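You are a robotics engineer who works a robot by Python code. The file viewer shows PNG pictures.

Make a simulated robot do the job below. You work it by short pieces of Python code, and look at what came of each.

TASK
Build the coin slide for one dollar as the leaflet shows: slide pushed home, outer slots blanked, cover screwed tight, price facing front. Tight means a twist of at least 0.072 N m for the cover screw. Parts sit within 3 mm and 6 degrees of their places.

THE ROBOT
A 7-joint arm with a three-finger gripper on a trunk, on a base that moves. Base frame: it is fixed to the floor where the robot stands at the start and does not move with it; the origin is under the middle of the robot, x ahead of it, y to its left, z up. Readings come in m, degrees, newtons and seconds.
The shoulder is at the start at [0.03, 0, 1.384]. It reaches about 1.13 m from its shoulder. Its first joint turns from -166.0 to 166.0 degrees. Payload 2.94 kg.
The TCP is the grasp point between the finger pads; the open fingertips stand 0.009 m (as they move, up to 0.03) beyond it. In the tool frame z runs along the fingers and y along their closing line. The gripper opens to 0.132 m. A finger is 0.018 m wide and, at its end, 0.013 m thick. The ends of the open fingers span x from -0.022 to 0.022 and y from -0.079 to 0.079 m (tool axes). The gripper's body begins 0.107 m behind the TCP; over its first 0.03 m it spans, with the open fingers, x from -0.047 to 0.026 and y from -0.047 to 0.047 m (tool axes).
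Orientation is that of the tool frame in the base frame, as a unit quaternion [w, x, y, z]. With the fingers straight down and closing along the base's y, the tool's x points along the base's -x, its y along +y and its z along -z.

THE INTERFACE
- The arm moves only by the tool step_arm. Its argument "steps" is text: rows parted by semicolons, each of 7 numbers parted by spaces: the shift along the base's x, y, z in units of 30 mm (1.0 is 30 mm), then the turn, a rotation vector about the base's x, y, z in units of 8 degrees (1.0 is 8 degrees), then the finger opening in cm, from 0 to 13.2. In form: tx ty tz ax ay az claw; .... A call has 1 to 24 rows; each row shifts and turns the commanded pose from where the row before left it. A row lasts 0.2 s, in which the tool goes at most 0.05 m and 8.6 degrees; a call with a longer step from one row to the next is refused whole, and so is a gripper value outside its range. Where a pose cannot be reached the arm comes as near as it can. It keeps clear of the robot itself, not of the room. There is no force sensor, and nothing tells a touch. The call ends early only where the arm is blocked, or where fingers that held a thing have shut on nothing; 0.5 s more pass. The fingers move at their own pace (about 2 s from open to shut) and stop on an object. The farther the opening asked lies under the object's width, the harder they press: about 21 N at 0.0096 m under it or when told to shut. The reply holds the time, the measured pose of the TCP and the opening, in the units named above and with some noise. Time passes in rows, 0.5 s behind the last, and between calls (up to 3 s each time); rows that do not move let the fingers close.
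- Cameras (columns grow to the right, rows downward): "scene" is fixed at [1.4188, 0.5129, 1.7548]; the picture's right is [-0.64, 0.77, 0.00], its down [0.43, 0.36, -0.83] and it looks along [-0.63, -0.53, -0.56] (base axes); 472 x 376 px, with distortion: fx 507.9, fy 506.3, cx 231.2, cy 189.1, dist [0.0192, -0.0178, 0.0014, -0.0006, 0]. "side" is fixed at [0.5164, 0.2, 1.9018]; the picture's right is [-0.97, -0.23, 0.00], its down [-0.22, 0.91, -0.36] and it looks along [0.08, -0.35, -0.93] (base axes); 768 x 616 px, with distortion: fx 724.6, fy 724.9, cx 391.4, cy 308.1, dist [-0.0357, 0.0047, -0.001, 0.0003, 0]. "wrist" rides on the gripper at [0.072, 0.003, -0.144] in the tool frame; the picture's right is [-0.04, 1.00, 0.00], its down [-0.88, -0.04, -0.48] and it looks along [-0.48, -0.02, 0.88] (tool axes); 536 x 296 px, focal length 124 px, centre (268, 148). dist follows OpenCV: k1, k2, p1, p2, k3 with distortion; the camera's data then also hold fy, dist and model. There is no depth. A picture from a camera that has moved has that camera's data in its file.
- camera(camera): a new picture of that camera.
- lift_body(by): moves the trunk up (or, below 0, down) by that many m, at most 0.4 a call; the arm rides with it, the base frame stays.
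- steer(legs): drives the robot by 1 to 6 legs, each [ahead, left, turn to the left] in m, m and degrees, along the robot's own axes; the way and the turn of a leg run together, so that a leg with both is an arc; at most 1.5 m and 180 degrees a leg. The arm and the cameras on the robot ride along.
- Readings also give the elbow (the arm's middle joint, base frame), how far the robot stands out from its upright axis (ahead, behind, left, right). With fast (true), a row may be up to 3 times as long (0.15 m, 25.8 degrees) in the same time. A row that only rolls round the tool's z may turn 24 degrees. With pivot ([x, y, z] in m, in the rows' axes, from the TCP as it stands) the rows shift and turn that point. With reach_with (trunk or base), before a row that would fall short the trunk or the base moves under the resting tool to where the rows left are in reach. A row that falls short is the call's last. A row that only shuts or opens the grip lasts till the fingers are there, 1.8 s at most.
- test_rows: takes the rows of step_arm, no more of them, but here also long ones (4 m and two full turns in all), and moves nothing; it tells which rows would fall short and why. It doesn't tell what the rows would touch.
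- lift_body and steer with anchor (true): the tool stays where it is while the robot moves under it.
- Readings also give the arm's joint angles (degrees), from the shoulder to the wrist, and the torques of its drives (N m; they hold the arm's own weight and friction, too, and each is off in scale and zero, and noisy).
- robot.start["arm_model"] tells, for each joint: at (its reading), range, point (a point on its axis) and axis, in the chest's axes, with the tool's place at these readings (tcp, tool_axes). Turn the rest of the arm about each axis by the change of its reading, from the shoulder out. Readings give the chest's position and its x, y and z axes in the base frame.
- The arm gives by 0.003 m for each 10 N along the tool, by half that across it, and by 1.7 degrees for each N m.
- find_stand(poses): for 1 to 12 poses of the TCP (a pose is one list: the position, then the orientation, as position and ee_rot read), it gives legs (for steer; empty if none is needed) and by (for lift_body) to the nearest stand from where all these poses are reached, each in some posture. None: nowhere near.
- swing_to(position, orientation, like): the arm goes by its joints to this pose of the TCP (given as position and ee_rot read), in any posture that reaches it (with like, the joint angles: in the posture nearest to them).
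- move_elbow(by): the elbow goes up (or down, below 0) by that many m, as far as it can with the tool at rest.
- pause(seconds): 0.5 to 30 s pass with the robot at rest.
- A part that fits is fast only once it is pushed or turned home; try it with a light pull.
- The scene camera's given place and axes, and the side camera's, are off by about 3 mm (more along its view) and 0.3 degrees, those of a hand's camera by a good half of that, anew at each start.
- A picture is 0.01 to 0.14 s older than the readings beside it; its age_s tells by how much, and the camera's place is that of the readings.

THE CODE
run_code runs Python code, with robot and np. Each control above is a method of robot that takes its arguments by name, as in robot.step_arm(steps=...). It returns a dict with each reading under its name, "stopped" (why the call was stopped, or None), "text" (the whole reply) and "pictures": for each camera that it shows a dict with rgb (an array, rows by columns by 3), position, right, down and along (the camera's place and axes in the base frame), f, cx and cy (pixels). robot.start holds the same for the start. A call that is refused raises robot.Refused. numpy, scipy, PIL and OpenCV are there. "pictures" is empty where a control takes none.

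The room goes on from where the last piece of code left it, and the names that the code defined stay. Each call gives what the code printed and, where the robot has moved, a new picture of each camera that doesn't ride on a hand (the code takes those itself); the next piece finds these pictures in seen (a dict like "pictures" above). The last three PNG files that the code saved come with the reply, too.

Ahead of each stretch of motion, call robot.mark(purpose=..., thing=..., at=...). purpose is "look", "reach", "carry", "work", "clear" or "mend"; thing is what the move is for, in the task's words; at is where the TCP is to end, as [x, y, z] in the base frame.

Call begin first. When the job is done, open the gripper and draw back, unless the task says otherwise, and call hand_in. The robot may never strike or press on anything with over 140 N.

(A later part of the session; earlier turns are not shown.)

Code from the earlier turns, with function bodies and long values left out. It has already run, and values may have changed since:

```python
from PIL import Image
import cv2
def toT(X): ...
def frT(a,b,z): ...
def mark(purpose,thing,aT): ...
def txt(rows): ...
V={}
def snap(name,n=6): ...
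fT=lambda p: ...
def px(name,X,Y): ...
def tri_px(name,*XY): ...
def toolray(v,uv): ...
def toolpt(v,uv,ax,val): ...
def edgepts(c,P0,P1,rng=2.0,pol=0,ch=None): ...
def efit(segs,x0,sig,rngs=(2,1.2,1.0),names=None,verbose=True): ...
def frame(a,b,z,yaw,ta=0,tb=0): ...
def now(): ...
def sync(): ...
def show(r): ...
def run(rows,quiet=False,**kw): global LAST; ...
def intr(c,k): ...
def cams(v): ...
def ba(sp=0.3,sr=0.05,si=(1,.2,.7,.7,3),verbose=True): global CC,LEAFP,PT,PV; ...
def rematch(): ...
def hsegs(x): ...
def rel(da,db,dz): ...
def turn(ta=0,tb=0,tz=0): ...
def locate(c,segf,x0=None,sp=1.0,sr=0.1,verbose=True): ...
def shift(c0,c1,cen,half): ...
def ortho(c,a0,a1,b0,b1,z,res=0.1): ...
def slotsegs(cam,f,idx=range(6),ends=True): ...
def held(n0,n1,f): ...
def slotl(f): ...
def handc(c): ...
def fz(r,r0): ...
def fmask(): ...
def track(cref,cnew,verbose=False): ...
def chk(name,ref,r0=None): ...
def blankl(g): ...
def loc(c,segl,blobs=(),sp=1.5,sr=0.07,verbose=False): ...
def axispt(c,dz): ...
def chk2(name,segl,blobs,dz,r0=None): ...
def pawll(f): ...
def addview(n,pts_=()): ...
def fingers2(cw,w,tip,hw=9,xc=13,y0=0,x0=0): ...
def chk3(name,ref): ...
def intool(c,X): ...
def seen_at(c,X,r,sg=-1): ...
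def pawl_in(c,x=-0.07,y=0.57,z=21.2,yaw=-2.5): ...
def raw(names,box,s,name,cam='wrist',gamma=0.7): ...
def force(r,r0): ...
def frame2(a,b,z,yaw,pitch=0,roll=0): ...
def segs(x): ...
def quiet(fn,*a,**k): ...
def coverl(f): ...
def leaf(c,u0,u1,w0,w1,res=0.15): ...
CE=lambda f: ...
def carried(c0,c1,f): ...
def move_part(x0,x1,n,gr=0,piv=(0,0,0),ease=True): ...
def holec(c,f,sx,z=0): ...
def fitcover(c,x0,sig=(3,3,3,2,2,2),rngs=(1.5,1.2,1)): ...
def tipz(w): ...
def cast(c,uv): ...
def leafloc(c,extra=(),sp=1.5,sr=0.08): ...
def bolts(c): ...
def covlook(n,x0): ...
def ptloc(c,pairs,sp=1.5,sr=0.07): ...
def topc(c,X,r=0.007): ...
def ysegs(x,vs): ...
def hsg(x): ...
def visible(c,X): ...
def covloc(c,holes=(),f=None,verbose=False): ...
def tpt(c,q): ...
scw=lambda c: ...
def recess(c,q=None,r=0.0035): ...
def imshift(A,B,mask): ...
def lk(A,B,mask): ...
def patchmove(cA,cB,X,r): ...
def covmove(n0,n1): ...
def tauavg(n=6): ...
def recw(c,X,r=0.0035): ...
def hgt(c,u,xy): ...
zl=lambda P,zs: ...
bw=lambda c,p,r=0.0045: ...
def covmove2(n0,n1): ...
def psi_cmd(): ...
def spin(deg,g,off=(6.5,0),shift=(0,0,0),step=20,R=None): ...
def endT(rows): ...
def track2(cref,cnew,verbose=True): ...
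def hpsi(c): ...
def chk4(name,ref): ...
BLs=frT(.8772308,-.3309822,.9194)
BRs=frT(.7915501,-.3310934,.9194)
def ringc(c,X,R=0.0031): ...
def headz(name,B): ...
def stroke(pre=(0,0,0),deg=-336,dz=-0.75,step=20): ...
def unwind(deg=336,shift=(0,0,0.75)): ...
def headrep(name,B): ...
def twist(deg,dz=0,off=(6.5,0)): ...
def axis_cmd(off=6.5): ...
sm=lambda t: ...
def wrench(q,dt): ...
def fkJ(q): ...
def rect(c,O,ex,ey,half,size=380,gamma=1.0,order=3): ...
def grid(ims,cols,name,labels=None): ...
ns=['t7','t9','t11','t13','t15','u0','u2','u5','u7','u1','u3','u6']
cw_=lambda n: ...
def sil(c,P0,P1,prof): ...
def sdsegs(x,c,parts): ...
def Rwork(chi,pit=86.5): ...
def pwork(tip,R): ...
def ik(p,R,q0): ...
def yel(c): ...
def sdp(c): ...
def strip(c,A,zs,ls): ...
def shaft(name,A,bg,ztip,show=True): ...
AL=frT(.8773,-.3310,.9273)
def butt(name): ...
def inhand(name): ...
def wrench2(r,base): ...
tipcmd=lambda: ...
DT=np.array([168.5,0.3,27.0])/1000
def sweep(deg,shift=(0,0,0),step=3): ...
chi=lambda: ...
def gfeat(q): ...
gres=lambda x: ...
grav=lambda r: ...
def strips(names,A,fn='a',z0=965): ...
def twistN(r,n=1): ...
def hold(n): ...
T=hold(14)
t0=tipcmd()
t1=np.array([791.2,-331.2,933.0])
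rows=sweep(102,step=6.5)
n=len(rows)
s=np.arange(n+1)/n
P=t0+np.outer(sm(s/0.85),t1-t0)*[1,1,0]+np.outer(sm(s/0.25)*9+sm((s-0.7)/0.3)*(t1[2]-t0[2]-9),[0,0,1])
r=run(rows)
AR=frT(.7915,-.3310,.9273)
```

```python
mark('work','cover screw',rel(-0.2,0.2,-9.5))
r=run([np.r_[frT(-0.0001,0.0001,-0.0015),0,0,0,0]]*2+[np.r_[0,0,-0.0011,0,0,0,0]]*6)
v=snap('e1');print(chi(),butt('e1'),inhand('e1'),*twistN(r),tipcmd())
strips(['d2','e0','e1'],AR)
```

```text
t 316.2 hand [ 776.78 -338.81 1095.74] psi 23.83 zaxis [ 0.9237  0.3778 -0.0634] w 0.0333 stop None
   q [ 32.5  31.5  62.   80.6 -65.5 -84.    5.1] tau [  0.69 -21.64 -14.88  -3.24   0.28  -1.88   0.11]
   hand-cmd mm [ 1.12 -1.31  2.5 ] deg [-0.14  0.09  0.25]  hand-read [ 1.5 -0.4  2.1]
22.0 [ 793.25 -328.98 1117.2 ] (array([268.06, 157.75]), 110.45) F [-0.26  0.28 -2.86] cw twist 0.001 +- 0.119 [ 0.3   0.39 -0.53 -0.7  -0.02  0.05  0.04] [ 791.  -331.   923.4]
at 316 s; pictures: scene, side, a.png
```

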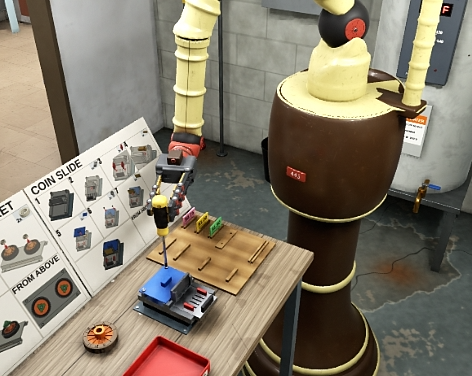

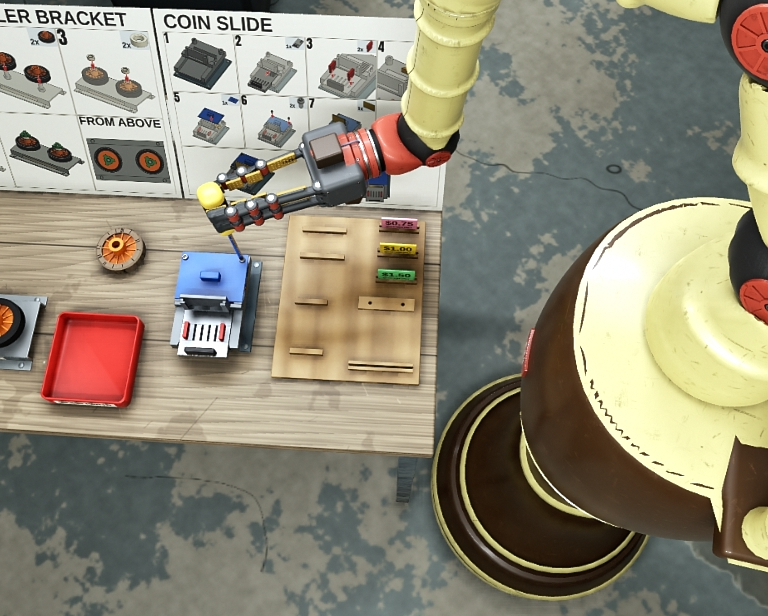

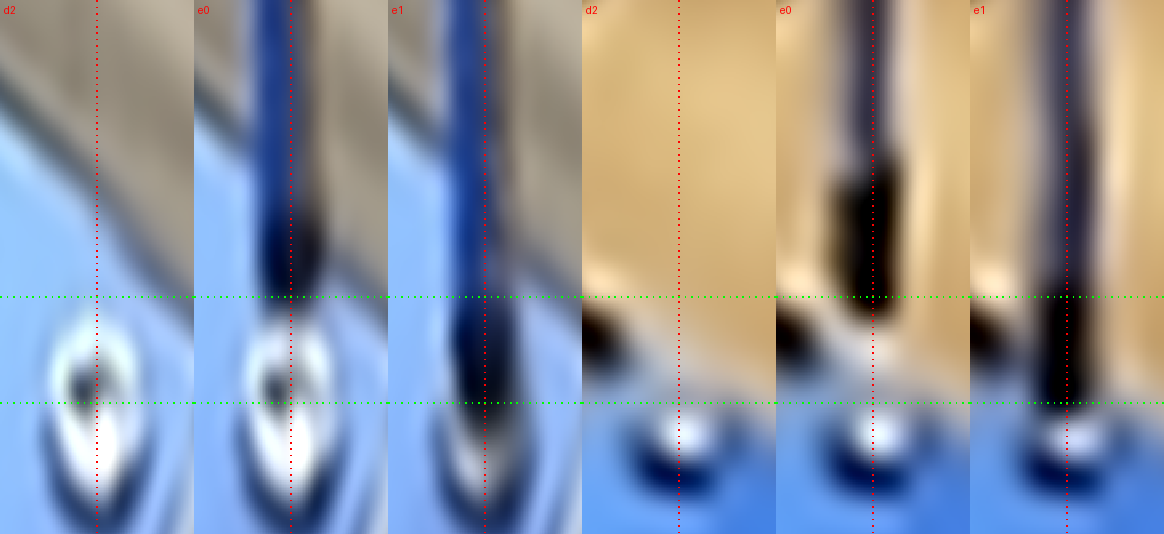

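```python
rows=sweep(-30,(0,0,-0.8),step=4);rows[:2,2]-=0.0008;mark('work','cover screw',endT(rows));r=run(rows)
v=snap('e2');print(chi(),butt('e2'),inhand('e2'),*twistN(r),tipcmd())
strips(['d2','e1','e2'],AR)
```

```text
t 318.3 hand [ 775.98 -327.49 1094.08] psi 1.73 zaxis [ 0.9893 -0.1342 -0.0571] w 0.0326 stop None
   q [ 15.4  25.8  69.4  89.6 -18.  -91.5  -2. ] tau [  0.15 -17.21 -12.43  -1.    -0.48  -1.33   0.28]
   hand-cmd mm [1.52 1.46 3.25] deg [-0.56 -0.15  0.31]  hand-read [-0.7  0.3  0.7]
-8.0 [ 794.66 -328.12 1116.86] (array([268.28, 157.69]), 110.69) F [ 0.98  1.44 -5.61] cw twist -0.167 +- 0.130 [ 0.8   0.76 -0.37 -0.04 -0.03 -0.02  0.02] [ 791. -331.  921.]
at 318 s; pictures: scene, side, a.png
```

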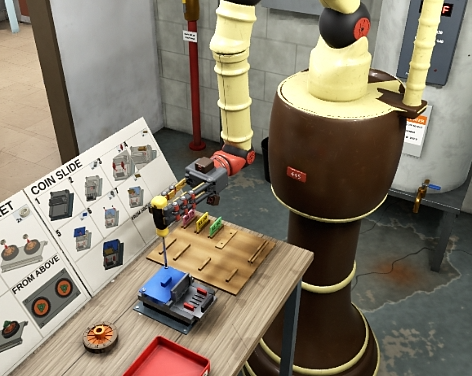

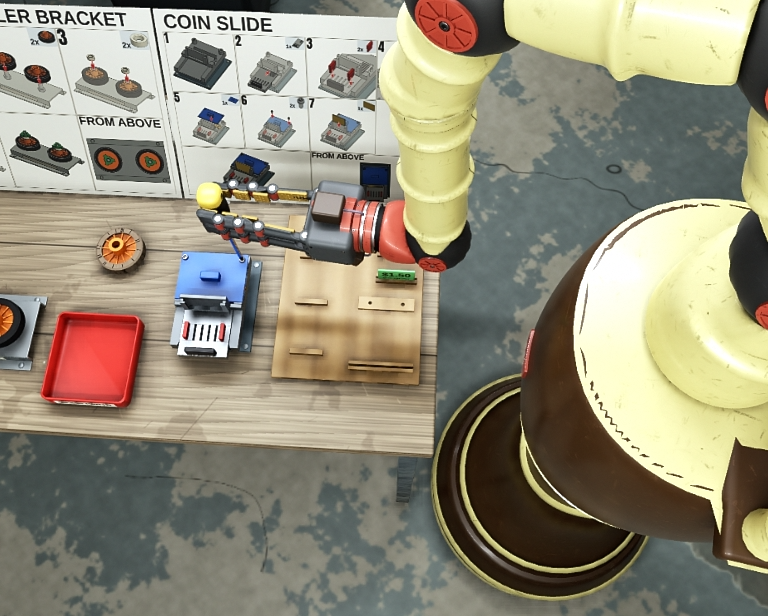

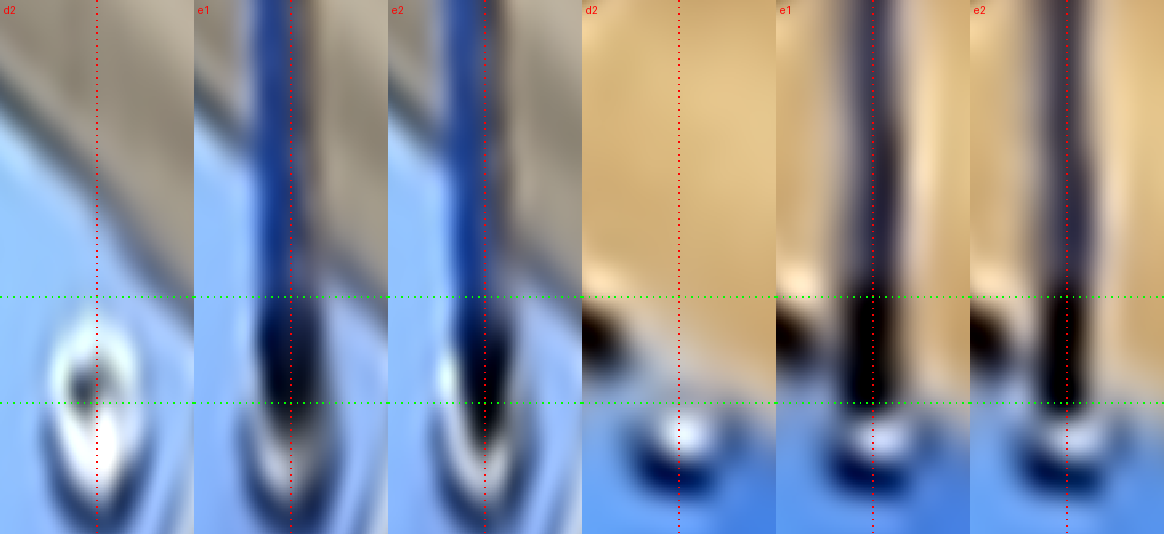

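```python
rows=sweep(-24,(-0.8,-1.1,-0.6),step=4);mark('work','cover screw',endT(rows));r=run(rows)
v=snap('e3');print(chi(),butt('e3'),inhand('e3'),*twistN(r),tipcmd())
strips(['e1','e2','e3'],AR)
raw(['e1','e3'],(235,70,300,175),8,'c','wrist',0.7)
```

```text
t 320.3 hand [ 776.77 -322.08 1093.46] psi -32.36 zaxis [ 0.8488 -0.526  -0.053 ] w 0.0326 stop None
   q [ -4.9  26.3  69.   88.5  26.3 -90.6   1.9] tau [ -0.83 -17.64 -11.88  -0.83   0.02  -0.93   0.02]
   hand-cmd mm [0.84 1.43 3.23] deg [-0.21 -0.41  0.21]  hand-read [-0.3  1.8  2.2]
-32.0 [ 793.31 -329.94 1116.36] (array([268.3 , 157.66]), 110.76) F [-0.35  0.54 -5.99] cw twist -0.165 +- 0.130 [-0.95  0.08 -0.29 -0.22  0.03  0.04 -0.03] [ 790.2 -332.1  920.4]
at 320 s; pictures: scene, side, a.png, c.png
```

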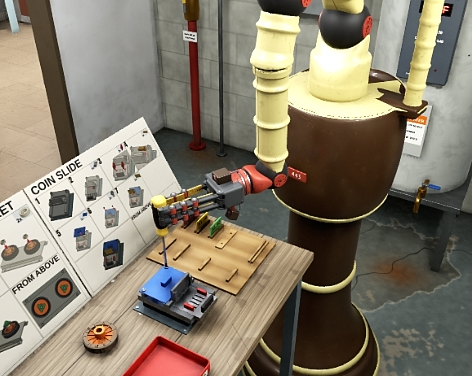

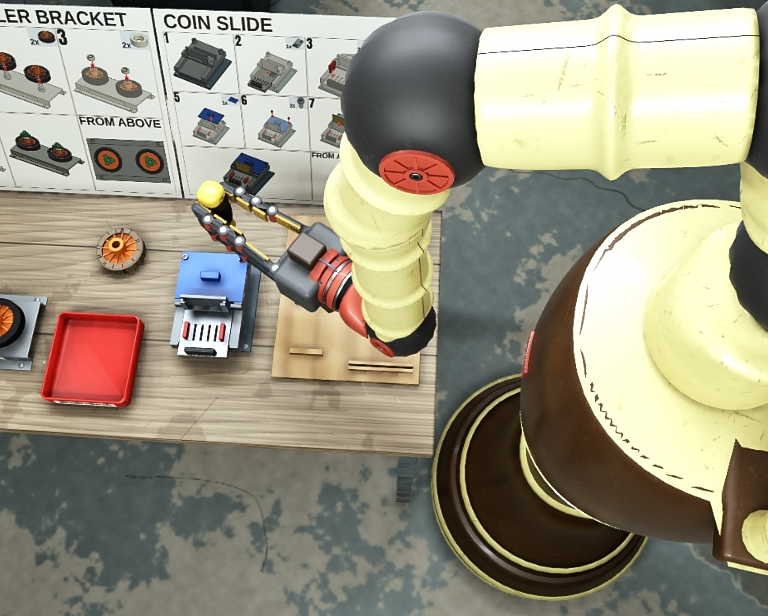

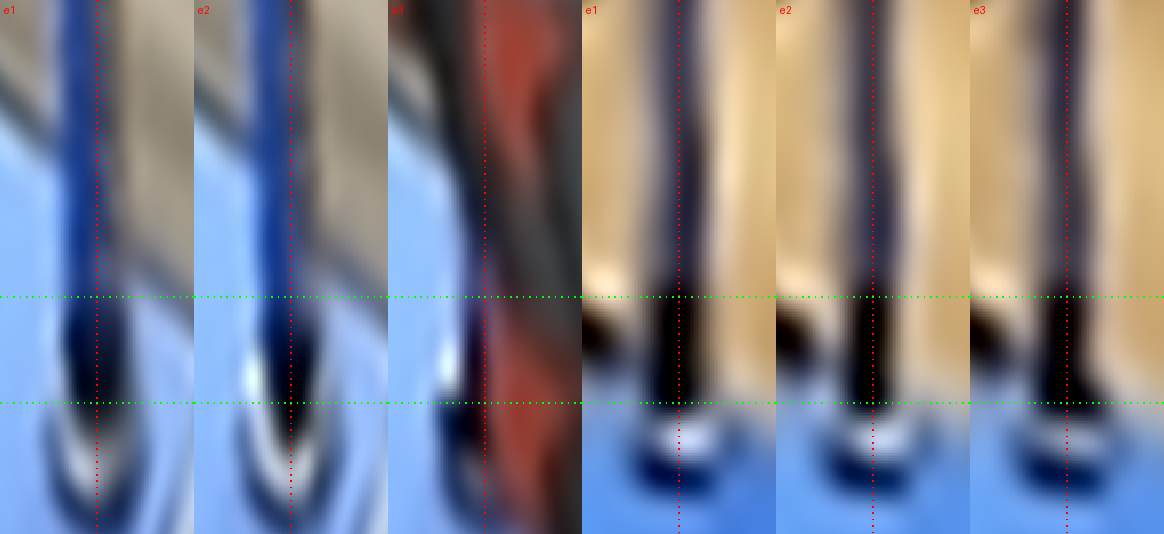

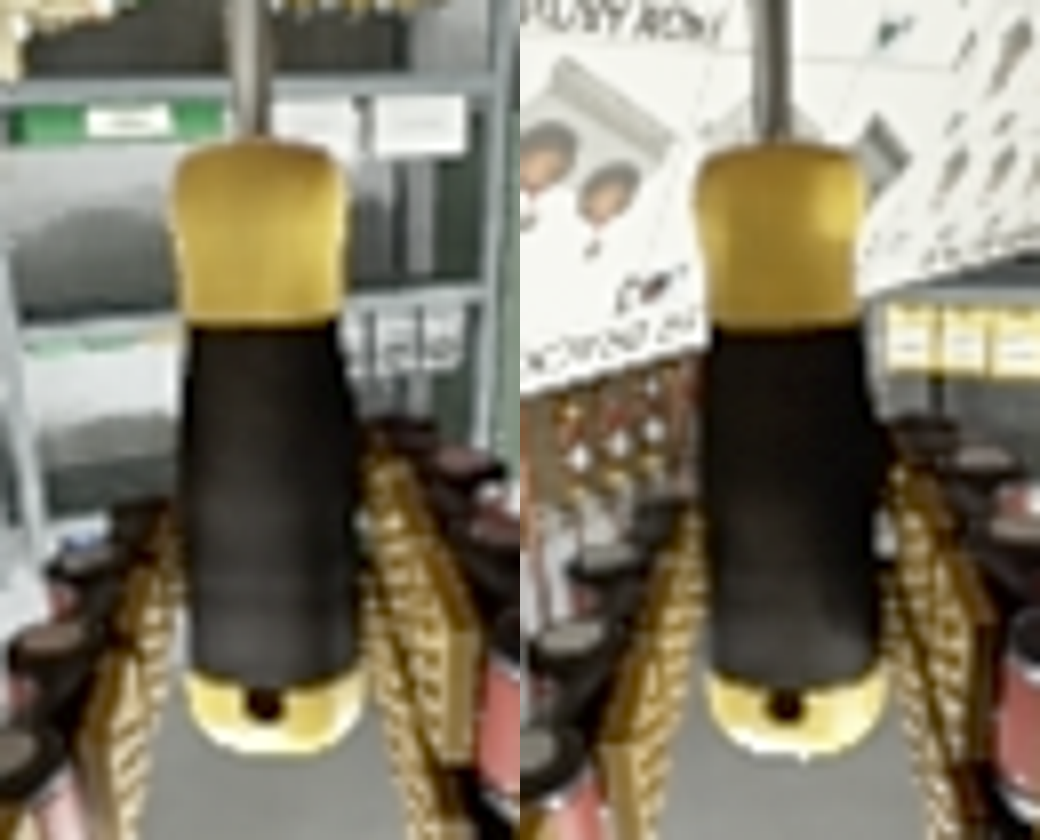

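```python
rows=sweep(-26,(0,-0.2,-0.7),step=4);mark('work','cover screw',endT(rows));r=run(rows)
v=snap('e4');print(chi(),butt('e4'),inhand('e4'),*twistN(r),tipcmd())
strips(['e1','e3','e4'],AR)
T=hold(6)
```

```text
t 322.2 hand [ 782.54 -316.67 1093.79] psi -59.17 zaxis [ 0.532  -0.8456 -0.0447] w 0.0326 stop None
   q [-18.5  32.5  62.3  79.4  66.3 -85.1  -5. ] tau [  0.31 -19.92 -12.02  -1.49  -0.07  -0.08   0.1 ]
   hand-cmd mm [1.4  1.64 4.26] deg [-0.76 -0.56  0.18]  hand-read [2.3 0.3 1.9]
-58.0 [ 792.62 -331.34 1114.75] (array([268.36, 157.83]), 111.28) F [ 0.31  0.51 -9.09] cw twist -0.119 +- 0.121 [ 0.23 -0.71  0.14  0.26 -0.01  0.03  0.01] [ 790.2 -332.3  919.7]
[ -0.08  -19.333 -12.987  -2.253  -0.067  -0.2     0.147] F [ 0.61  0.67 -8.71] cw twist -0.020 +- 0.074 [-0.11  0.25 -0.44 -0.22  0.    0.02 -0.01]
[  0.137 -20.147 -12.903  -2.057  -0.013  -0.12    0.15 ] F [ 0.55  0.79 -8.76] cw twist 0.036 +- 0.074 [ 0.11 -0.61 -0.41 -0.06  0.    0.07 -0.01]
[  0.028 -19.74  -12.945  -2.155  -0.04   -0.16    0.148] F [ 0.56  0.73 -8.74] cw twist 0.002 +- 0.056 [-0.01 -0.19 -0.44 -0.16  0.    0.05 -0.01]
at 325 s; pictures: scene, side, a.png
```

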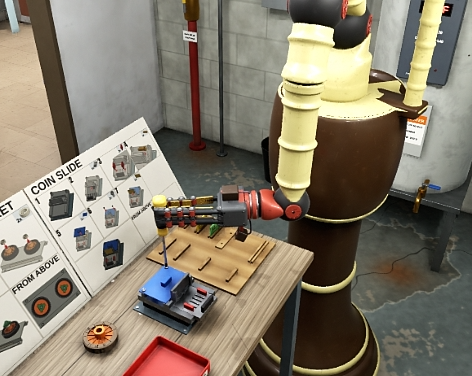

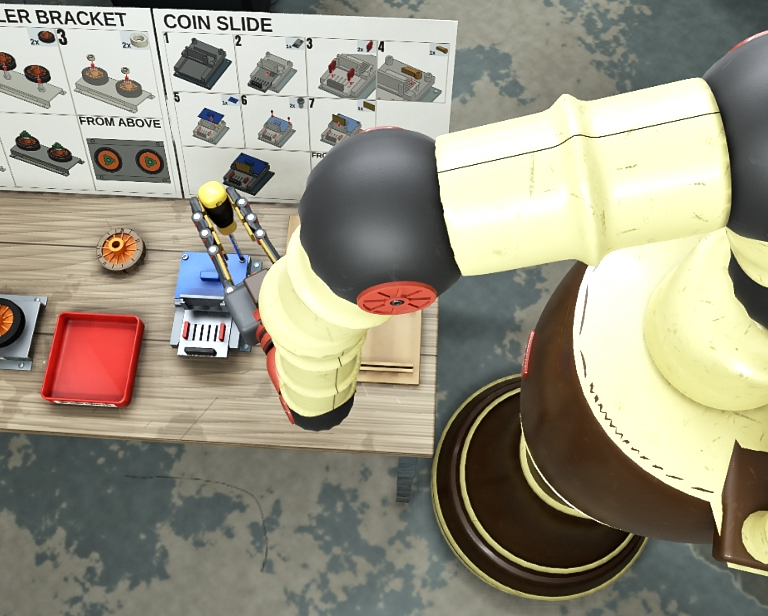

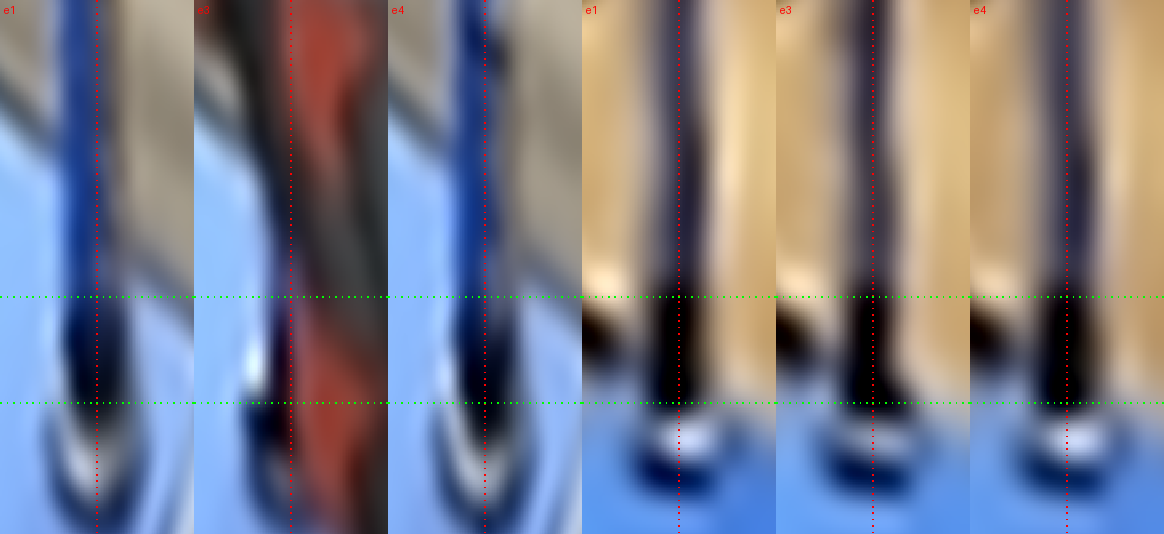

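```python
print(robot.test_rows(steps=txt(sweep(-62,step=4)))['text'])
rows=sweep(-27,(-0.2,-0.4,0.3),step=4);mark('work','cover screw',endT(rows));r=run(rows)
v=snap('e5');print(chi(),butt('e5'),inhand('e5'),*twistN(r),tipcmd())
strips(['e1','e4','e5'],AR)
T=hold(6)
raw(['e1','e4','e5'],(235,10,300,175),6,'c','wrist',0.7)
```

```text
every row is in reach
t 327.1 hand [ 788.6  -313.74 1093.68] psi -86.36 zaxis [ 0.0901 -0.9945 -0.0529] w 0.0326 stop None
   q [-20.9  43.9  51.2  65.1  96.1 -88.9 -19.3] tau [  0.31 -24.51 -14.4   -3.98   0.17   0.02  -0.06]
   hand-cmd mm [0.33 2.38 3.85] deg [-0.46 -0.13  0.17]  hand-read [-0.6  0.7  2.8]
-85.0 [ 790.95 -333.03 1115.51] (array([268.05, 157.73]), 111.36) F [-0.29  1.23 -8.61] cw twist -0.078 +- 0.123 [ 0.48 -0.82 -0.19 -0.31  0.    0.1  -0.04] [ 790.  -332.7  920. ]
[  0.497 -24.85  -14.86   -4.537  -0.04   -0.187   0.043] F [ 0.27  0.68 -8.13] cw twist -0.063 +- 0.079 [ 0.44 -0.66 -0.18 -0.53  0.    0.08 -0.02]
[  0.263 -24.643 -15.09   -4.387   0.017  -0.267   0.07 ] F [ 0.34  0.93 -7.88] cw twist 0.033 +- 0.079 [ 0.26 -0.27 -0.24 -0.28  0.    0.04 -0.01]
[  0.38  -24.747 -14.975  -4.462  -0.012  -0.227   0.057] F [ 0.27  0.81 -8.  ] cw twist -0.024 +- 0.062 [ 0.36 -0.48 -0.23 -0.42  0.    0.06 -0.01]
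at 330 s; pictures: scene, side, a.png, c.png
```

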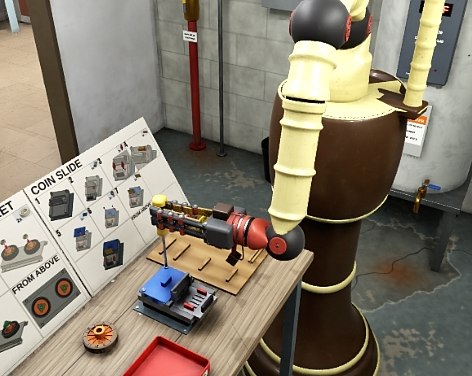

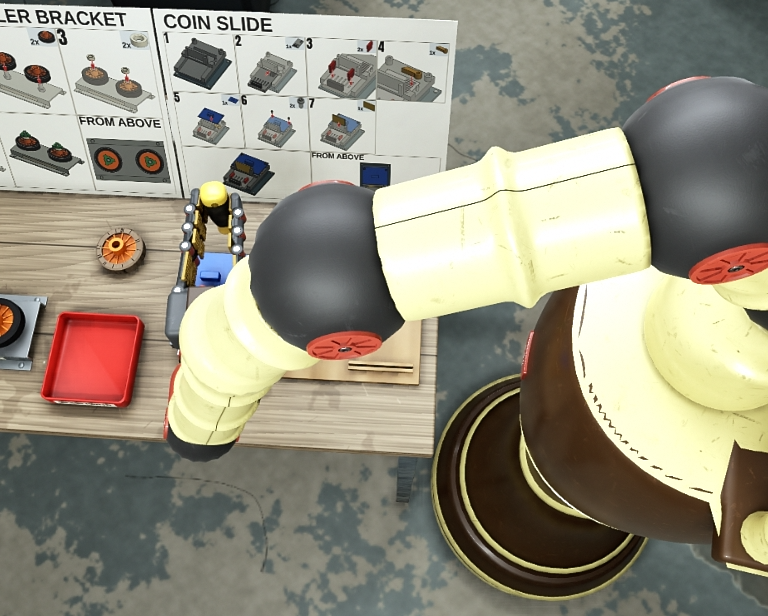

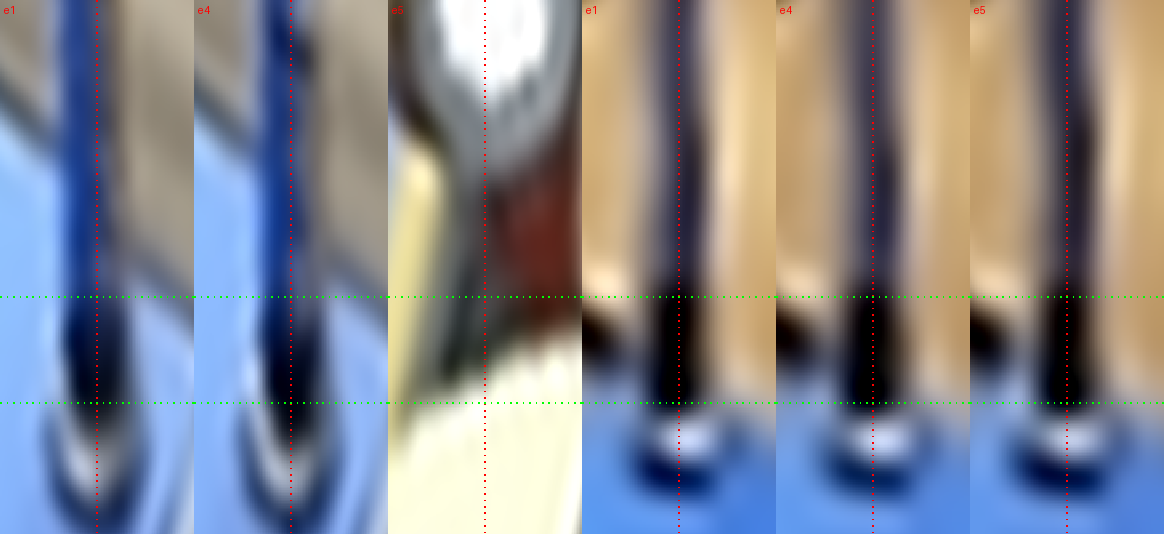

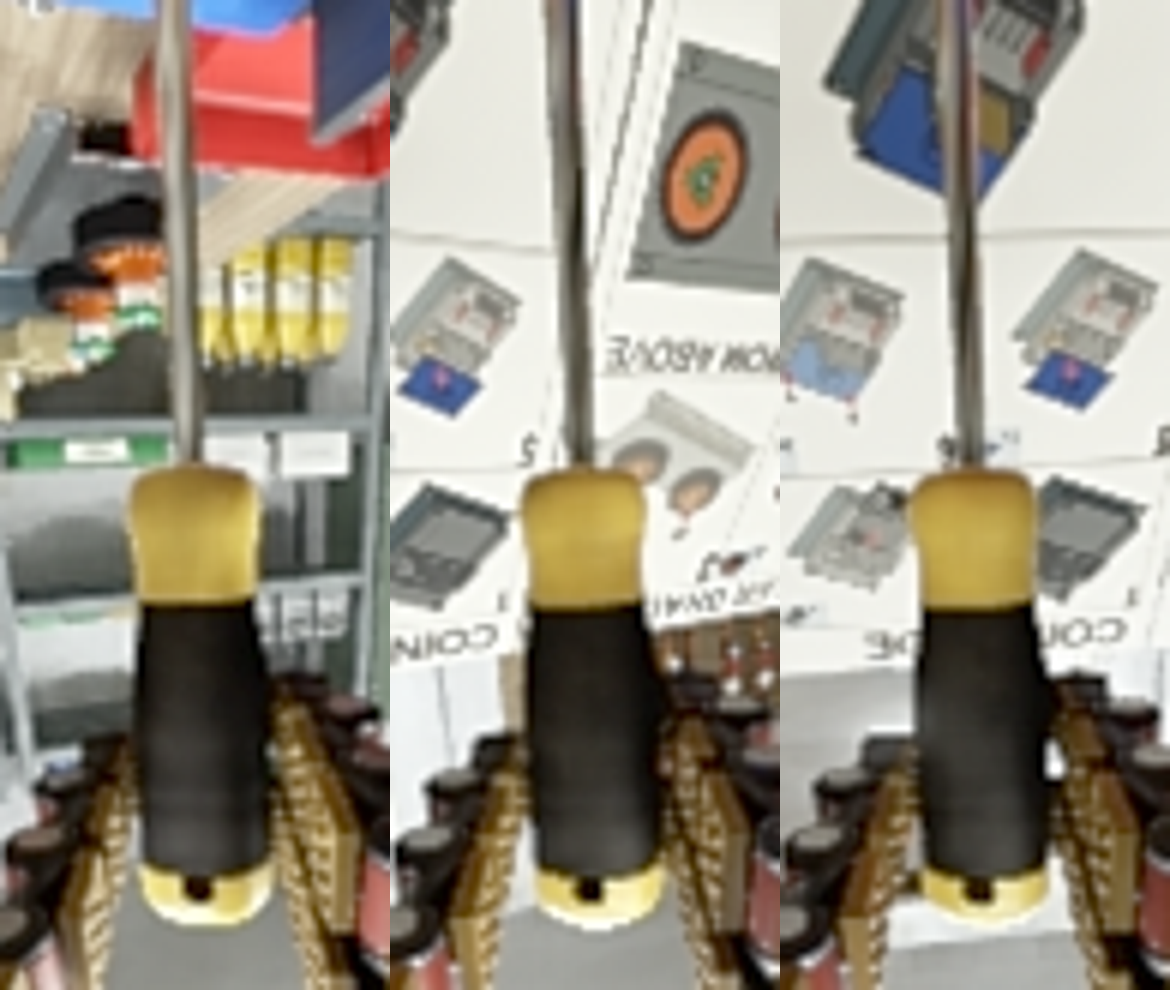

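```python
print(robot.test_rows(steps=txt(sweep(-50,step=4)))['text'])
rows=sweep(-28,(0,-0.2,0),step=4);mark('work','cover screw',endT(rows));r=run(rows)
v=snap('e6');print(chi(),butt('e6'),inhand('e6'),*twistN(r),tipcmd())
strips(['e1','e5','e6'],AR)
T=hold(6)
```

```text
every row is in reach
t 332.0 hand [ 797.53 -315.81 1092.75] psi -114.47 zaxis [-0.3898 -0.9193 -0.0544] w 0.0326 stop None
   q [ -17.1   60.6   37.1   46.7  116.6 -103.8  -30.9] tau [  0.55 -29.23 -16.81  -5.72   0.19   0.15   0.11]
   hand-cmd mm [1.28 1.64 2.92] deg [-0.39  0.07  0.02]  hand-read [1.5 0.3 1.7]
-113.0 [ 790.07 -332.57 1116.01] (array([268.24, 158.02]), 111.42) F [ 0.94  0.6  -9.34] cw twist 0.138 +- 0.136 [ 0.35 -0.84 -0.24  0.45  0.01  0.07 -0.01] [ 790.  -332.9  920. ]
[  0.81  -28.52  -16.313  -5.667  -0.027   0.167   0.083] F [ 0.47 -0.24 -9.67] cw twist -0.110 +- 0.090 [ 0.3  -0.57 -0.2   0.17  0.    0.05 -0.01]
[  0.96  -28.407 -16.483  -5.973   0.023   0.157   0.117] F [ 0.67 -0.24 -9.7 ] cw twist 0.002 +- 0.090 [ 0.37 -0.39 -0.27 -0.05  0.    0.05 -0.01]
[  0.885 -28.463 -16.398  -5.82   -0.002   0.162   0.1  ] F [ 0.55 -0.23 -9.69] cw twist -0.061 +- 0.074 [ 0.34 -0.49 -0.25  0.05  0.    0.04 -0.01]
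at 335 s; pictures: scene, side, a.png
```

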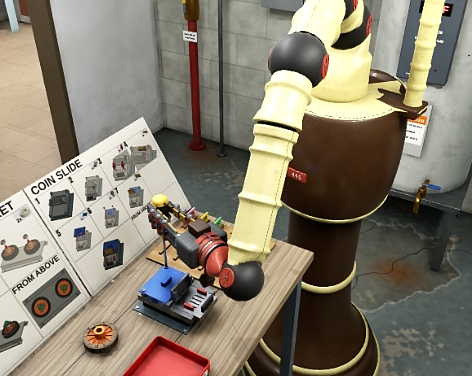

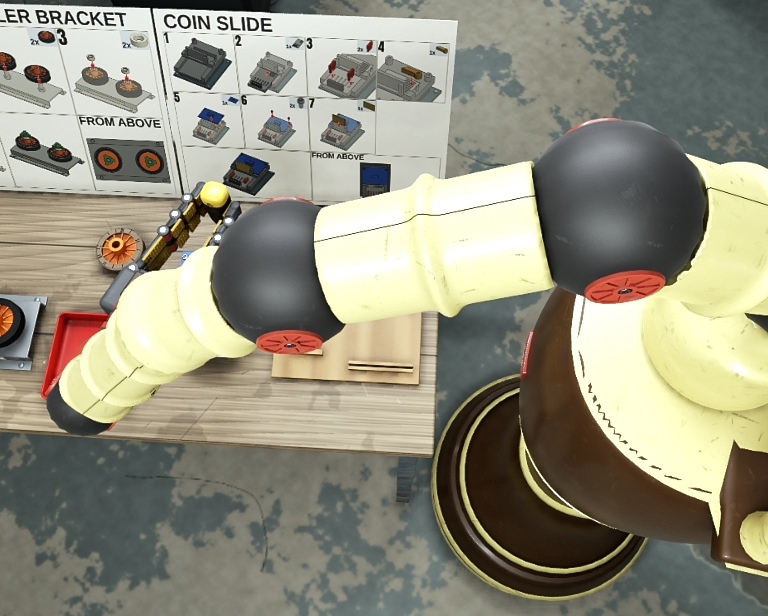

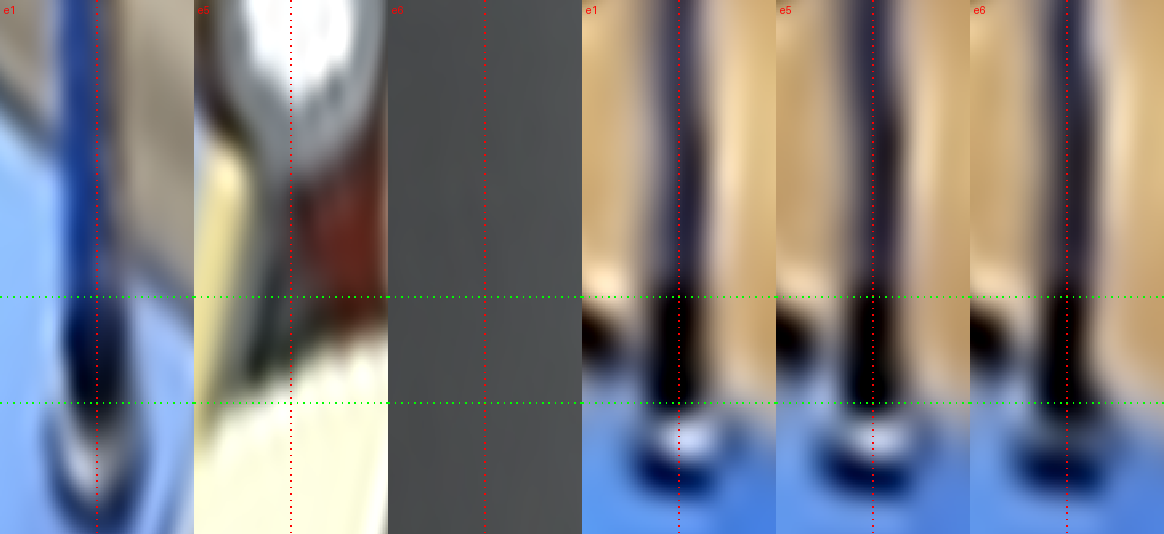

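```python
def fmaskD():
    m=np.full((296,536),255,np.uint8);cv2.fillPoly(m,[np.array([(245,0),(290,0),(300,112),(340,175),(370,205),(536,205),(536,296),(0,296),(0,205),(170,205),(200,165),(240,112)])],0);return m
fm0=fmask;FM=fmaskD();fmask=lambda:FM
ref=leafloc(cams(V['d8'])['wrist']);V['d8']['cw']=ref
def rep(n):
    c=V[n]['cw'];h=inhand(n);print('   ',n,'hand',axispt(c,0),'tip',(1000*toT(tpt(c,DT*1000))).round(2),'inhand',h[1],h[0],'tipz corr %.2f'%(1000*tpt(c,DT*1000)[2]+(h[1]-110.3)*1.1))
for n,rf in[('d9','d8'),('d11','d9'),('d12','d11'),('d7','d8'),('d6','d8'),('d5','d7'),('d4','d5'),('d3','d4'),('e4','d8'),('e5','d9'),('e6','e5'),('e3','e4'),('e2','e3'),('e1','e2')]:
    try: V[n]['cw']=track2(V[rf]['cw'],cams(V[n])['wrist'],False)
    except Exception as e: print(n,e)
for n in['d3','d4','d5','d6','d7','d8','d9','d11','d12','e1','e2','e3','e4','e5','e6']:
    if 'cw' in V[n]: rep(n)
fmask=fm0
ns=['d2','e0','e1','e2','e4'];grid([np.array(Image.fromarray(V[n]['side']['rgb']).crop((235,252,249,266)).resize((300,300),Image.NEAREST)) for n in ns]+[np.array(Image.fromarray(V[n]['side']['rgb']).crop((235,252,249,266)).resize((300,300),Image.NEAREST)) for n in ['t0','t9','u10','d3','d4']],5,'a',ns+['t0','t9','u10','d3','d4'])
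```

```text
Traceback (most recent call last):
  File "code165", line 4, in <module>
    ref=leafloc(cams(V['d8'])['wrist']);V['d8']['cw']=ref
  File "code76", line 22, in leafloc
    m=match(CC['side'],c,'leaf',srch=6,minc=0.94);O,nn=LEAFP;X=[];Q=[]
  File "code13", line 4, in match
    A,oa=rect(c0,O,U,W,nu,nw,0.001);B,ob=rect(c1,O,U,W,nu,nw,0.001)
    ^^^^
ValueError: too many values to unpack (expected 2)
at 335 s; pictures: none, as the robot has not moved
```

```python
import linecache,re
rectv=rect
for k in range(1,30):
    src=''.join(linecache.getlines('code%d'%k))
    m=re.search(r'^def rect\(.*?(?=^\S)',src,re.S|re.M)
    if m: print(k,m.group(0));exec(m.group(0))
ref=leafloc(cams(V['d8'])['wrist']);V['d8']['cw']=ref
def rep(n):
    c=V[n]['cw'];h=inhand(n);print('   ',n,'hand',axispt(c,0),'tip',(1000*toT(tpt(c,DT*1000))).round(2),'inhand',h[1],h[0],'tipz corr %.2f'%(1000*tpt(c,DT*1000)[2]+(h[1]-110.3)*1.1))
for n,rf in[('d9','d8'),('d11','d9'),('d12','d11'),('d7','d8'),('d6','d8'),('d5','d7'),('d4','d5'),('d3','d4'),('e4','d8'),('e5','d9'),('e6','e5'),('e3','e4'),('e2','e3'),('e1','e2')]:
    try: V[n]['cw']=track2(V[rf]['cw'],cams(V[n])['wrist'],True)
    except Exception as e: print(n,e)
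for n in['d3','d4','d5','d6','d7','d8','d9','d11','d12','e1','e2','e3','e4','e5','e6']:
    if 'cw' in V[n]: rep(n)
fmask=fm0
ns=['d2','e0','e1','e2','e4'];grid([np.array(Image.fromarray(V[n]['side']['rgb']).crop((235,252,249,266)).resize((300,300),Image.NEAREST)) for n in ns]+[np.array(Image.fromarray(V[n]['side']['rgb']).crop((235,252,249,266)).resize((300,300),Image.NEAREST)) for n in ['t0','t9','u10','d3','d4']],5,'a',ns+['t0','t9','u10','d3','d4'])
```

```text
12 def rect(c,O,U,W,nu,nw,res,color=False):
    uu,ww=np.meshgrid(np.arange(nu),np.arange(nw)); X=O+res*(uu.reshape(-1,1)*U+ww.reshape(-1,1)*W)
    uv=proj(c,X)-0.5; d=(X-c['position'])@camR(c)[2]; uv[d<0.02]=-100
    h,w=c['rgb'].shape[:2]
    ok=((uv[:,0]>1)&(uv[:,0]<w-2)&(uv[:,1]>1)&(uv[:,1]<h-2)).reshape(nw,nu)
    return cv2.remap(c['rgb'] if color else gray(c),uv[:,0].reshape(nw,nu).astype(np.float32),uv[:,1].reshape(nw,nu).astype(np.float32),cv2.INTER_CUBIC),ok

track2 67 med 0.06 [ 0.45 -1.12  0.66  0.08  0.09 -0.17]
track2 66 med 0.04 [ 0.4  -1.04  0.32  0.04  0.17 -0.06]
track2 62 med 0.03 [ 0.68  0.23 -1.37  0.03  0.09  0.01]
track2 35 med 0.1 [ 0.53 -1.34  0.7   0.    0.06 -0.07]
track2 34 med 0.11 [ 1.   -1.85  1.84 -0.05 -0.2  -0.1 ]
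track2 40 med 0.1 [-1.19 -2.4   1.73  0.08 -0.16 -0.14]
track2 48 med 0.07 [-0.02 -0.99 -0.85 -0.02  0.1  -0.11]
track2 50 med 0.03 [ 0.31 -1.63  0.23  0.05  0.03  0.03]
track2 60 med 0.07 [-1.33  0.07 -0.85 -0.29 -0.84 -0.24]
track2 40 med 0.08 [ 0.73 -0.9  -0.98 -0.06 -0.32 -0.14]
track2 24 med 0.19 [ 0.51  0.35 -2.63  0.04 -0.41 -0.21]
track2 31 med 0.1 [ 0.88 -0.83  0.85  0.    0.07  0.02]
track2 40 med 0.11 [ 0.17 -1.59  0.07  0.07 -0.04 -0.11]
track2 33 med 0.1 [ 1.54 -1.46 -0.16 -0.09  0.06 -0.07]
    d3 hand [ 860.88 -333.23 1097.69] tip [ 876.98 -331.48  927.81] inhand 110.3 [267.56 157.4 ] tipz corr 927.81
    d4 hand [ 860.95 -333.04 1095.  ] tip [ 877.16 -331.51  925.13] inhand 110.29 [267.45 157.41] tipz corr 925.12
    d5 hand [ 861.54 -327.56 1093.99] tip [ 878.03 -331.78  924.2 ] inhand 110.34 [267.82 157.29] tipz corr 924.24
    d6 hand [ 864.96 -321.54 1093.8 ] tip [ 879.89 -331.58  924.11] inhand 110.42 [267.95 157.48] tipz corr 924.24
    d7 hand [ 862.79 -321.63 1093.9 ] tip [ 878.07 -331.03  924.19] inhand 110.41 [267.99 157.56] tipz corr 924.31
    d8 hand [ 867.21 -317.81 1093.25] tip [ 877.83 -331.7   923.5 ] inhand 110.44 [268.11 157.65] tipz corr 923.66
    d9 hand [ 872.93 -314.73 1092.81] tip [ 878.52 -331.62  923.09] inhand 110.52 [267.96 157.61] tipz corr 923.33
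    d11 hand [ 874.57 -313.62 1092.69] tip [ 878.5  -331.48  923.03] inhand 110.53 [267.92 157.64] tipz corr 923.28
    d12 hand [ 873.44 -315.74 1105.28] tip [ 876.41 -332.42  935.47] inhand 110.46 [267.94 157.62] tipz corr 935.65
    e1 hand [ 776.77 -337.27 1094.18] tip [ 791.49 -330.97  924.28] inhand 110.45 [268.06 157.75] tipz corr 924.45
    e2 hand [ 776.68 -327.24 1092.86] tip [ 793.93 -330.64  923.12] inhand 110.69 [268.28 157.69] tipz corr 923.55
    e3 hand [ 778.09 -322.08 1093.11] tip [ 793.62 -331.23  923.42] inhand 110.76 [268.3  157.66] tipz corr 923.92
    e4 hand [ 783.18 -315.68 1092.79] tip [ 793.4  -331.34  923.17] inhand 111.28 [268.36 157.83] tipz corr 924.25
    e5 hand [ 790.25 -313.15 1092.38] tip [ 792.47 -330.95  922.67] inhand 111.36 [268.05 157.73] tipz corr 923.84
    e6 hand [ 800.12 -314.1  1092.13] tip [ 793.78 -330.93  922.43] inhand 111.42 [268.24 158.02] tipz corr 923.66
at 335 s; pictures: a.png
```

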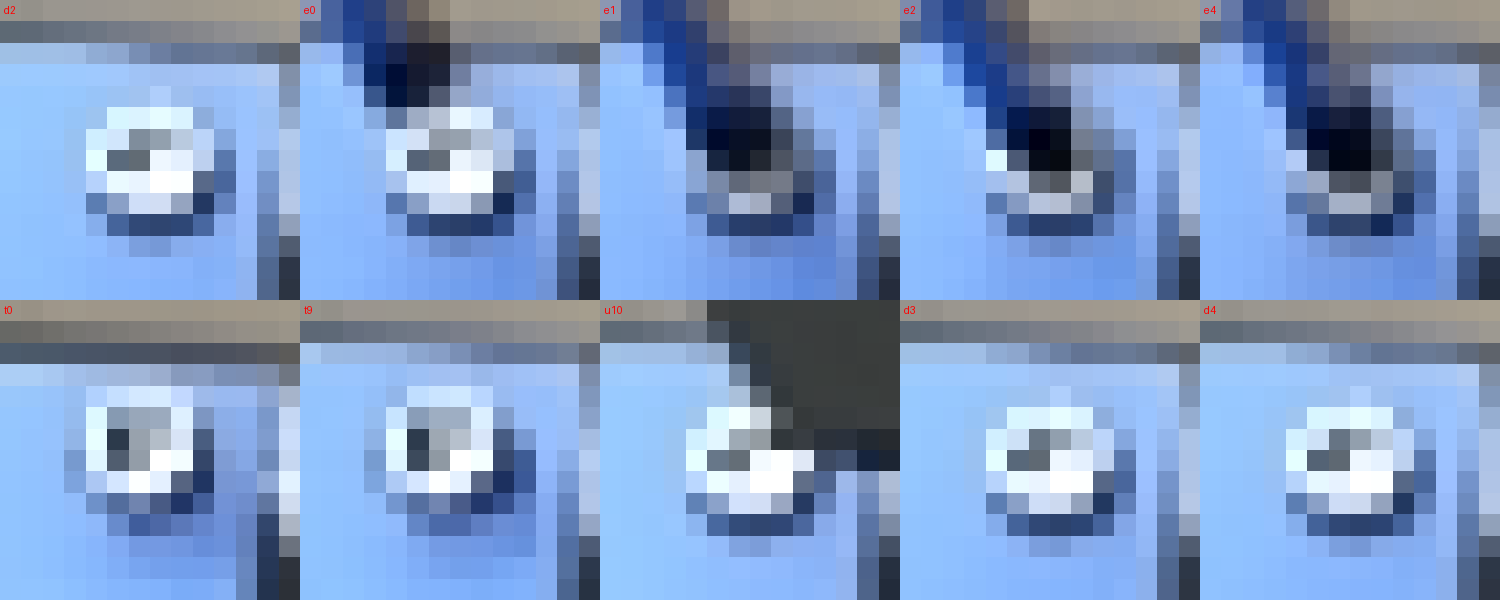

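```python
t0=tipcmd();t1=np.array([791.0,-331.4,932.5])
rows=sweep(99,step=6.5);n=len(rows);s=np.arange(n+1)/n
rows[:,:3]+=frT(*((t1-t0)*[1,1,0]+[0,0,t1[2]-935]))/1000/n
rows=np.vstack([[np.r_[0,0,d/1000,0,0,0,0] for d in(2.5,3.5,4.5,4.5)],rows]);print(robot.test_rows(steps=txt(rows))['text'])
mark('work','cover screw',endT(rows));r=run(rows)
v=snap('e7');print(chi(),butt('e7'),inhand('e7'),*twistN(r),tipcmd())
strips(['e0','e7'],AR,z0=985)
try: d=shaft('e7',AR,'d2',933,False)
except Exception as e: print(e)
print(headz('e0',BRs),headz('e7',BRs))
ns=['d2','e0','e7'];grid([np.array(Image.fromarray(V[n]['side']['rgb']).crop((235,252,249,266)).resize((300,300),Image.NEAREST)) for n in ns],3,'b',ns)
```

```text
every row is in reach
t 340.4 hand [ 775.73 -328.94 1103.43] psi -16.13 zaxis [ 0.9693 -0.2374 -0.064 ] w 0.0326 stop None
   q [ 10.7  22.7  69.9  92.   -7.3 -91.2  -0.4] tau [  0.08 -20.71 -14.87  -3.1    0.19  -2.8    0.01]
   hand-cmd mm [ 0.96 -1.3   1.09] deg [0.19 0.13 0.23]  hand-read [1.7 0.4 1. ]
-14.0 [ 792.95 -330.09 1127.75] (array([268.46, 157.9 ]), 111.34) F [ 0.92 -0.17 -0.61] cw twist 0.008 +- 0.129 [-0.39  0.01  0.41 -0.2   0.01 -0.03 -0.01] [ 791.  -331.4  932.5]
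side [[1.22, 4.78], [0.94, 5.29], [-0.7, 2.72]]
scene [[0.06, 4.15], [-0.3, 4.65], [-2.06, 1.99]]
offset a,b at tip+11,+30,+50 [[-0.99, -0.74], [-0.59, -0.87], [1.58, -1.36]]
(np.float64(927.61), array([0.18, 0.1 ])) (np.float64(927.1), array([0.06, 0.03]))
at 340 s; pictures: scene, side, a.png, b.png
```

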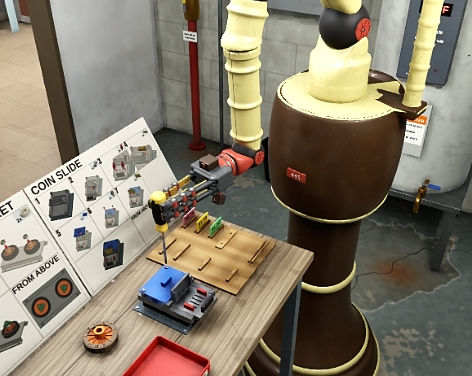

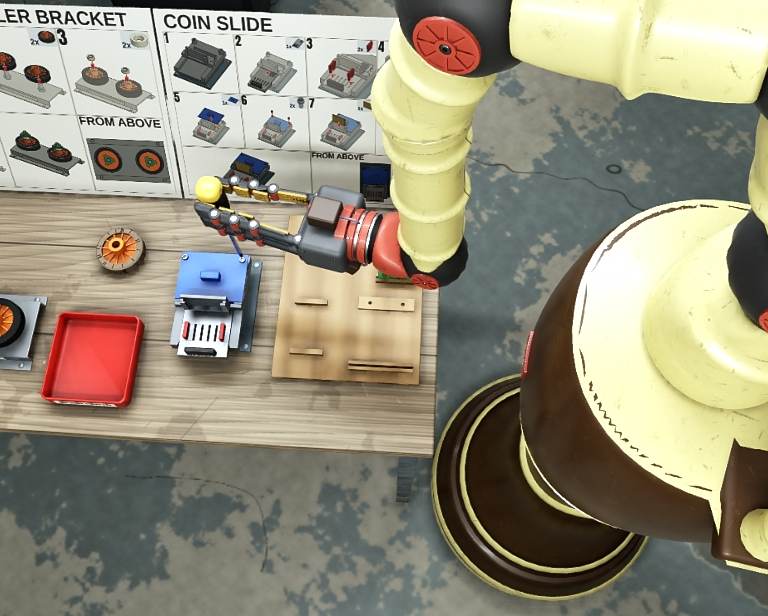

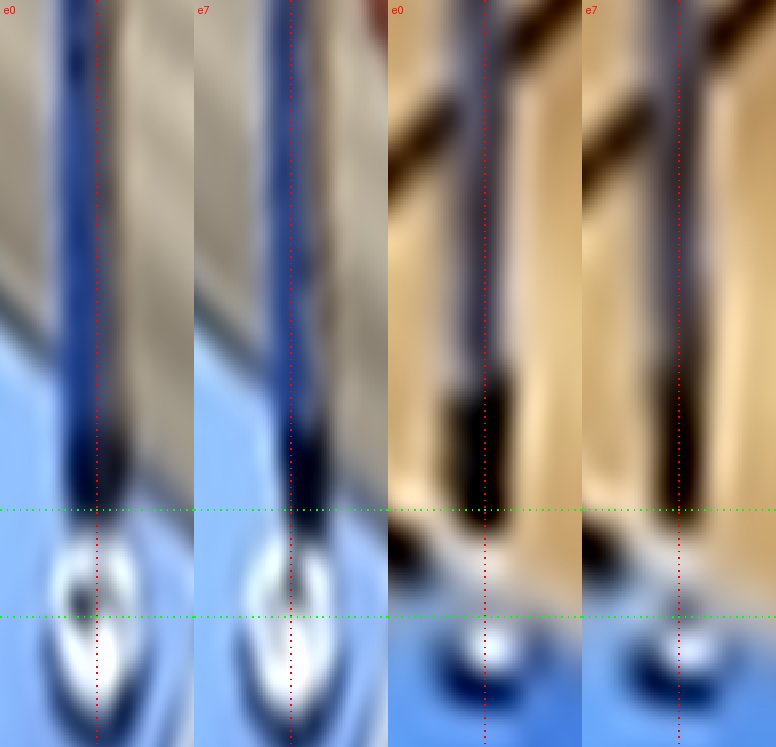

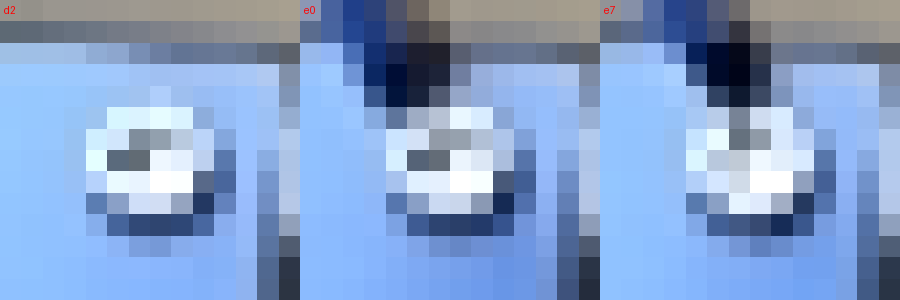

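```python
mark('work','cover screw',rel(0.8,0.5,-10.2))
r=run([np.r_[frT(0.0004,0.00025,-0.0015),0,0,0,0]]*2+[np.r_[0,0,-0.0012,0,0,0,0]]*6)
v=snap('e8');b=butt('e8');F=twistN(r);print(chi(),b,inhand('e8'),*F,tipcmd())
if b[2]<1119.3 and F[1][2]>-8:
    rows=sweep(-26,(-0.6,-0.7,-0.9),step=4);rows[:2,2]-=0.0007;mark('work','cover screw',endT(rows));r=run(rows)
    v=snap('e9');print(chi(),butt('e9'),inhand('e9'),*twistN(r),tipcmd())
    T=hold(6)
    strips(['e7','e8','e9'],AR)
else: strips(['e7','e8'],AR)
```

```text
t 342.5 hand [ 776.38 -328.07 1093.02] psi -14.98 zaxis [ 0.9691 -0.239  -0.0607] w 0.0326 stop None
   q [ 10.5  24.4  70.3  90.4  -7.  -91.8  -0.5] tau [  0.64 -20.83 -14.32  -1.73   0.15  -2.48   0.05]
   hand-cmd mm [ 0.81 -0.93  0.88] deg [ 0.07 -0.04  0.14]  hand-read [ 1.4 -1.   0.7]
-14.0 [ 794.07 -329.95 1117.36] (array([268.3 , 157.87]), 111.35) F [-0.6   0.35 -0.4 ] cw twist 0.031 +- 0.130 [ 0.18 -0.48 -0.22  0.15 -0.01  0.05  0.  ] [ 791.8 -330.9  922.3]
t 344.5 hand [ 778.26 -320.3  1091.67] psi -36.83 zaxis [ 0.7652 -0.6417 -0.0517] w 0.0326 stop None
   q [-10.5  26.8  68.   86.4  40.  -88.2   0.8] tau [  1.08 -19.47 -12.02  -0.35   0.12  -0.8    0.1 ]
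   hand-cmd mm [-0.    0.8   1.83] deg [-0.46 -0.31  0.03]  hand-read [ 2.2 -0.9  0.5]
-40.0 [ 793.45 -331.1  1114.85] (array([268.43, 157.85]), 111.38) F [-0.22  0.73 -6.28] cw twist 0.048 +- 0.128 [ 0.87 -1.32 -0.05  0.65 -0.03  0.07  0.02] [ 791.2 -331.6  920. ]
[ -0.15  -18.313 -12.46   -1.337   0.02   -0.7     0.117] F [ 0.56  0.45 -7.19] cw twist -0.003 +- 0.076 [-0.33 -0.3  -0.39 -0.08  0.01  0.06 -0.01]
[ -0.19  -18.11  -12.387  -1.363   0.013  -0.667   0.127] F [ 0.62  0.46 -7.36] cw twist 0.006 +- 0.076 [-0.35 -0.17 -0.36 -0.11  0.01  0.05 -0.01]
[ -0.17  -18.212 -12.423  -1.35    0.017  -0.683   0.122] F [ 0.58  0.44 -7.29] cw twist -0.002 +- 0.057 [-0.35 -0.24 -0.39 -0.11  0.    0.05 -0.01]
at 348 s; pictures: scene, side, a.png
```

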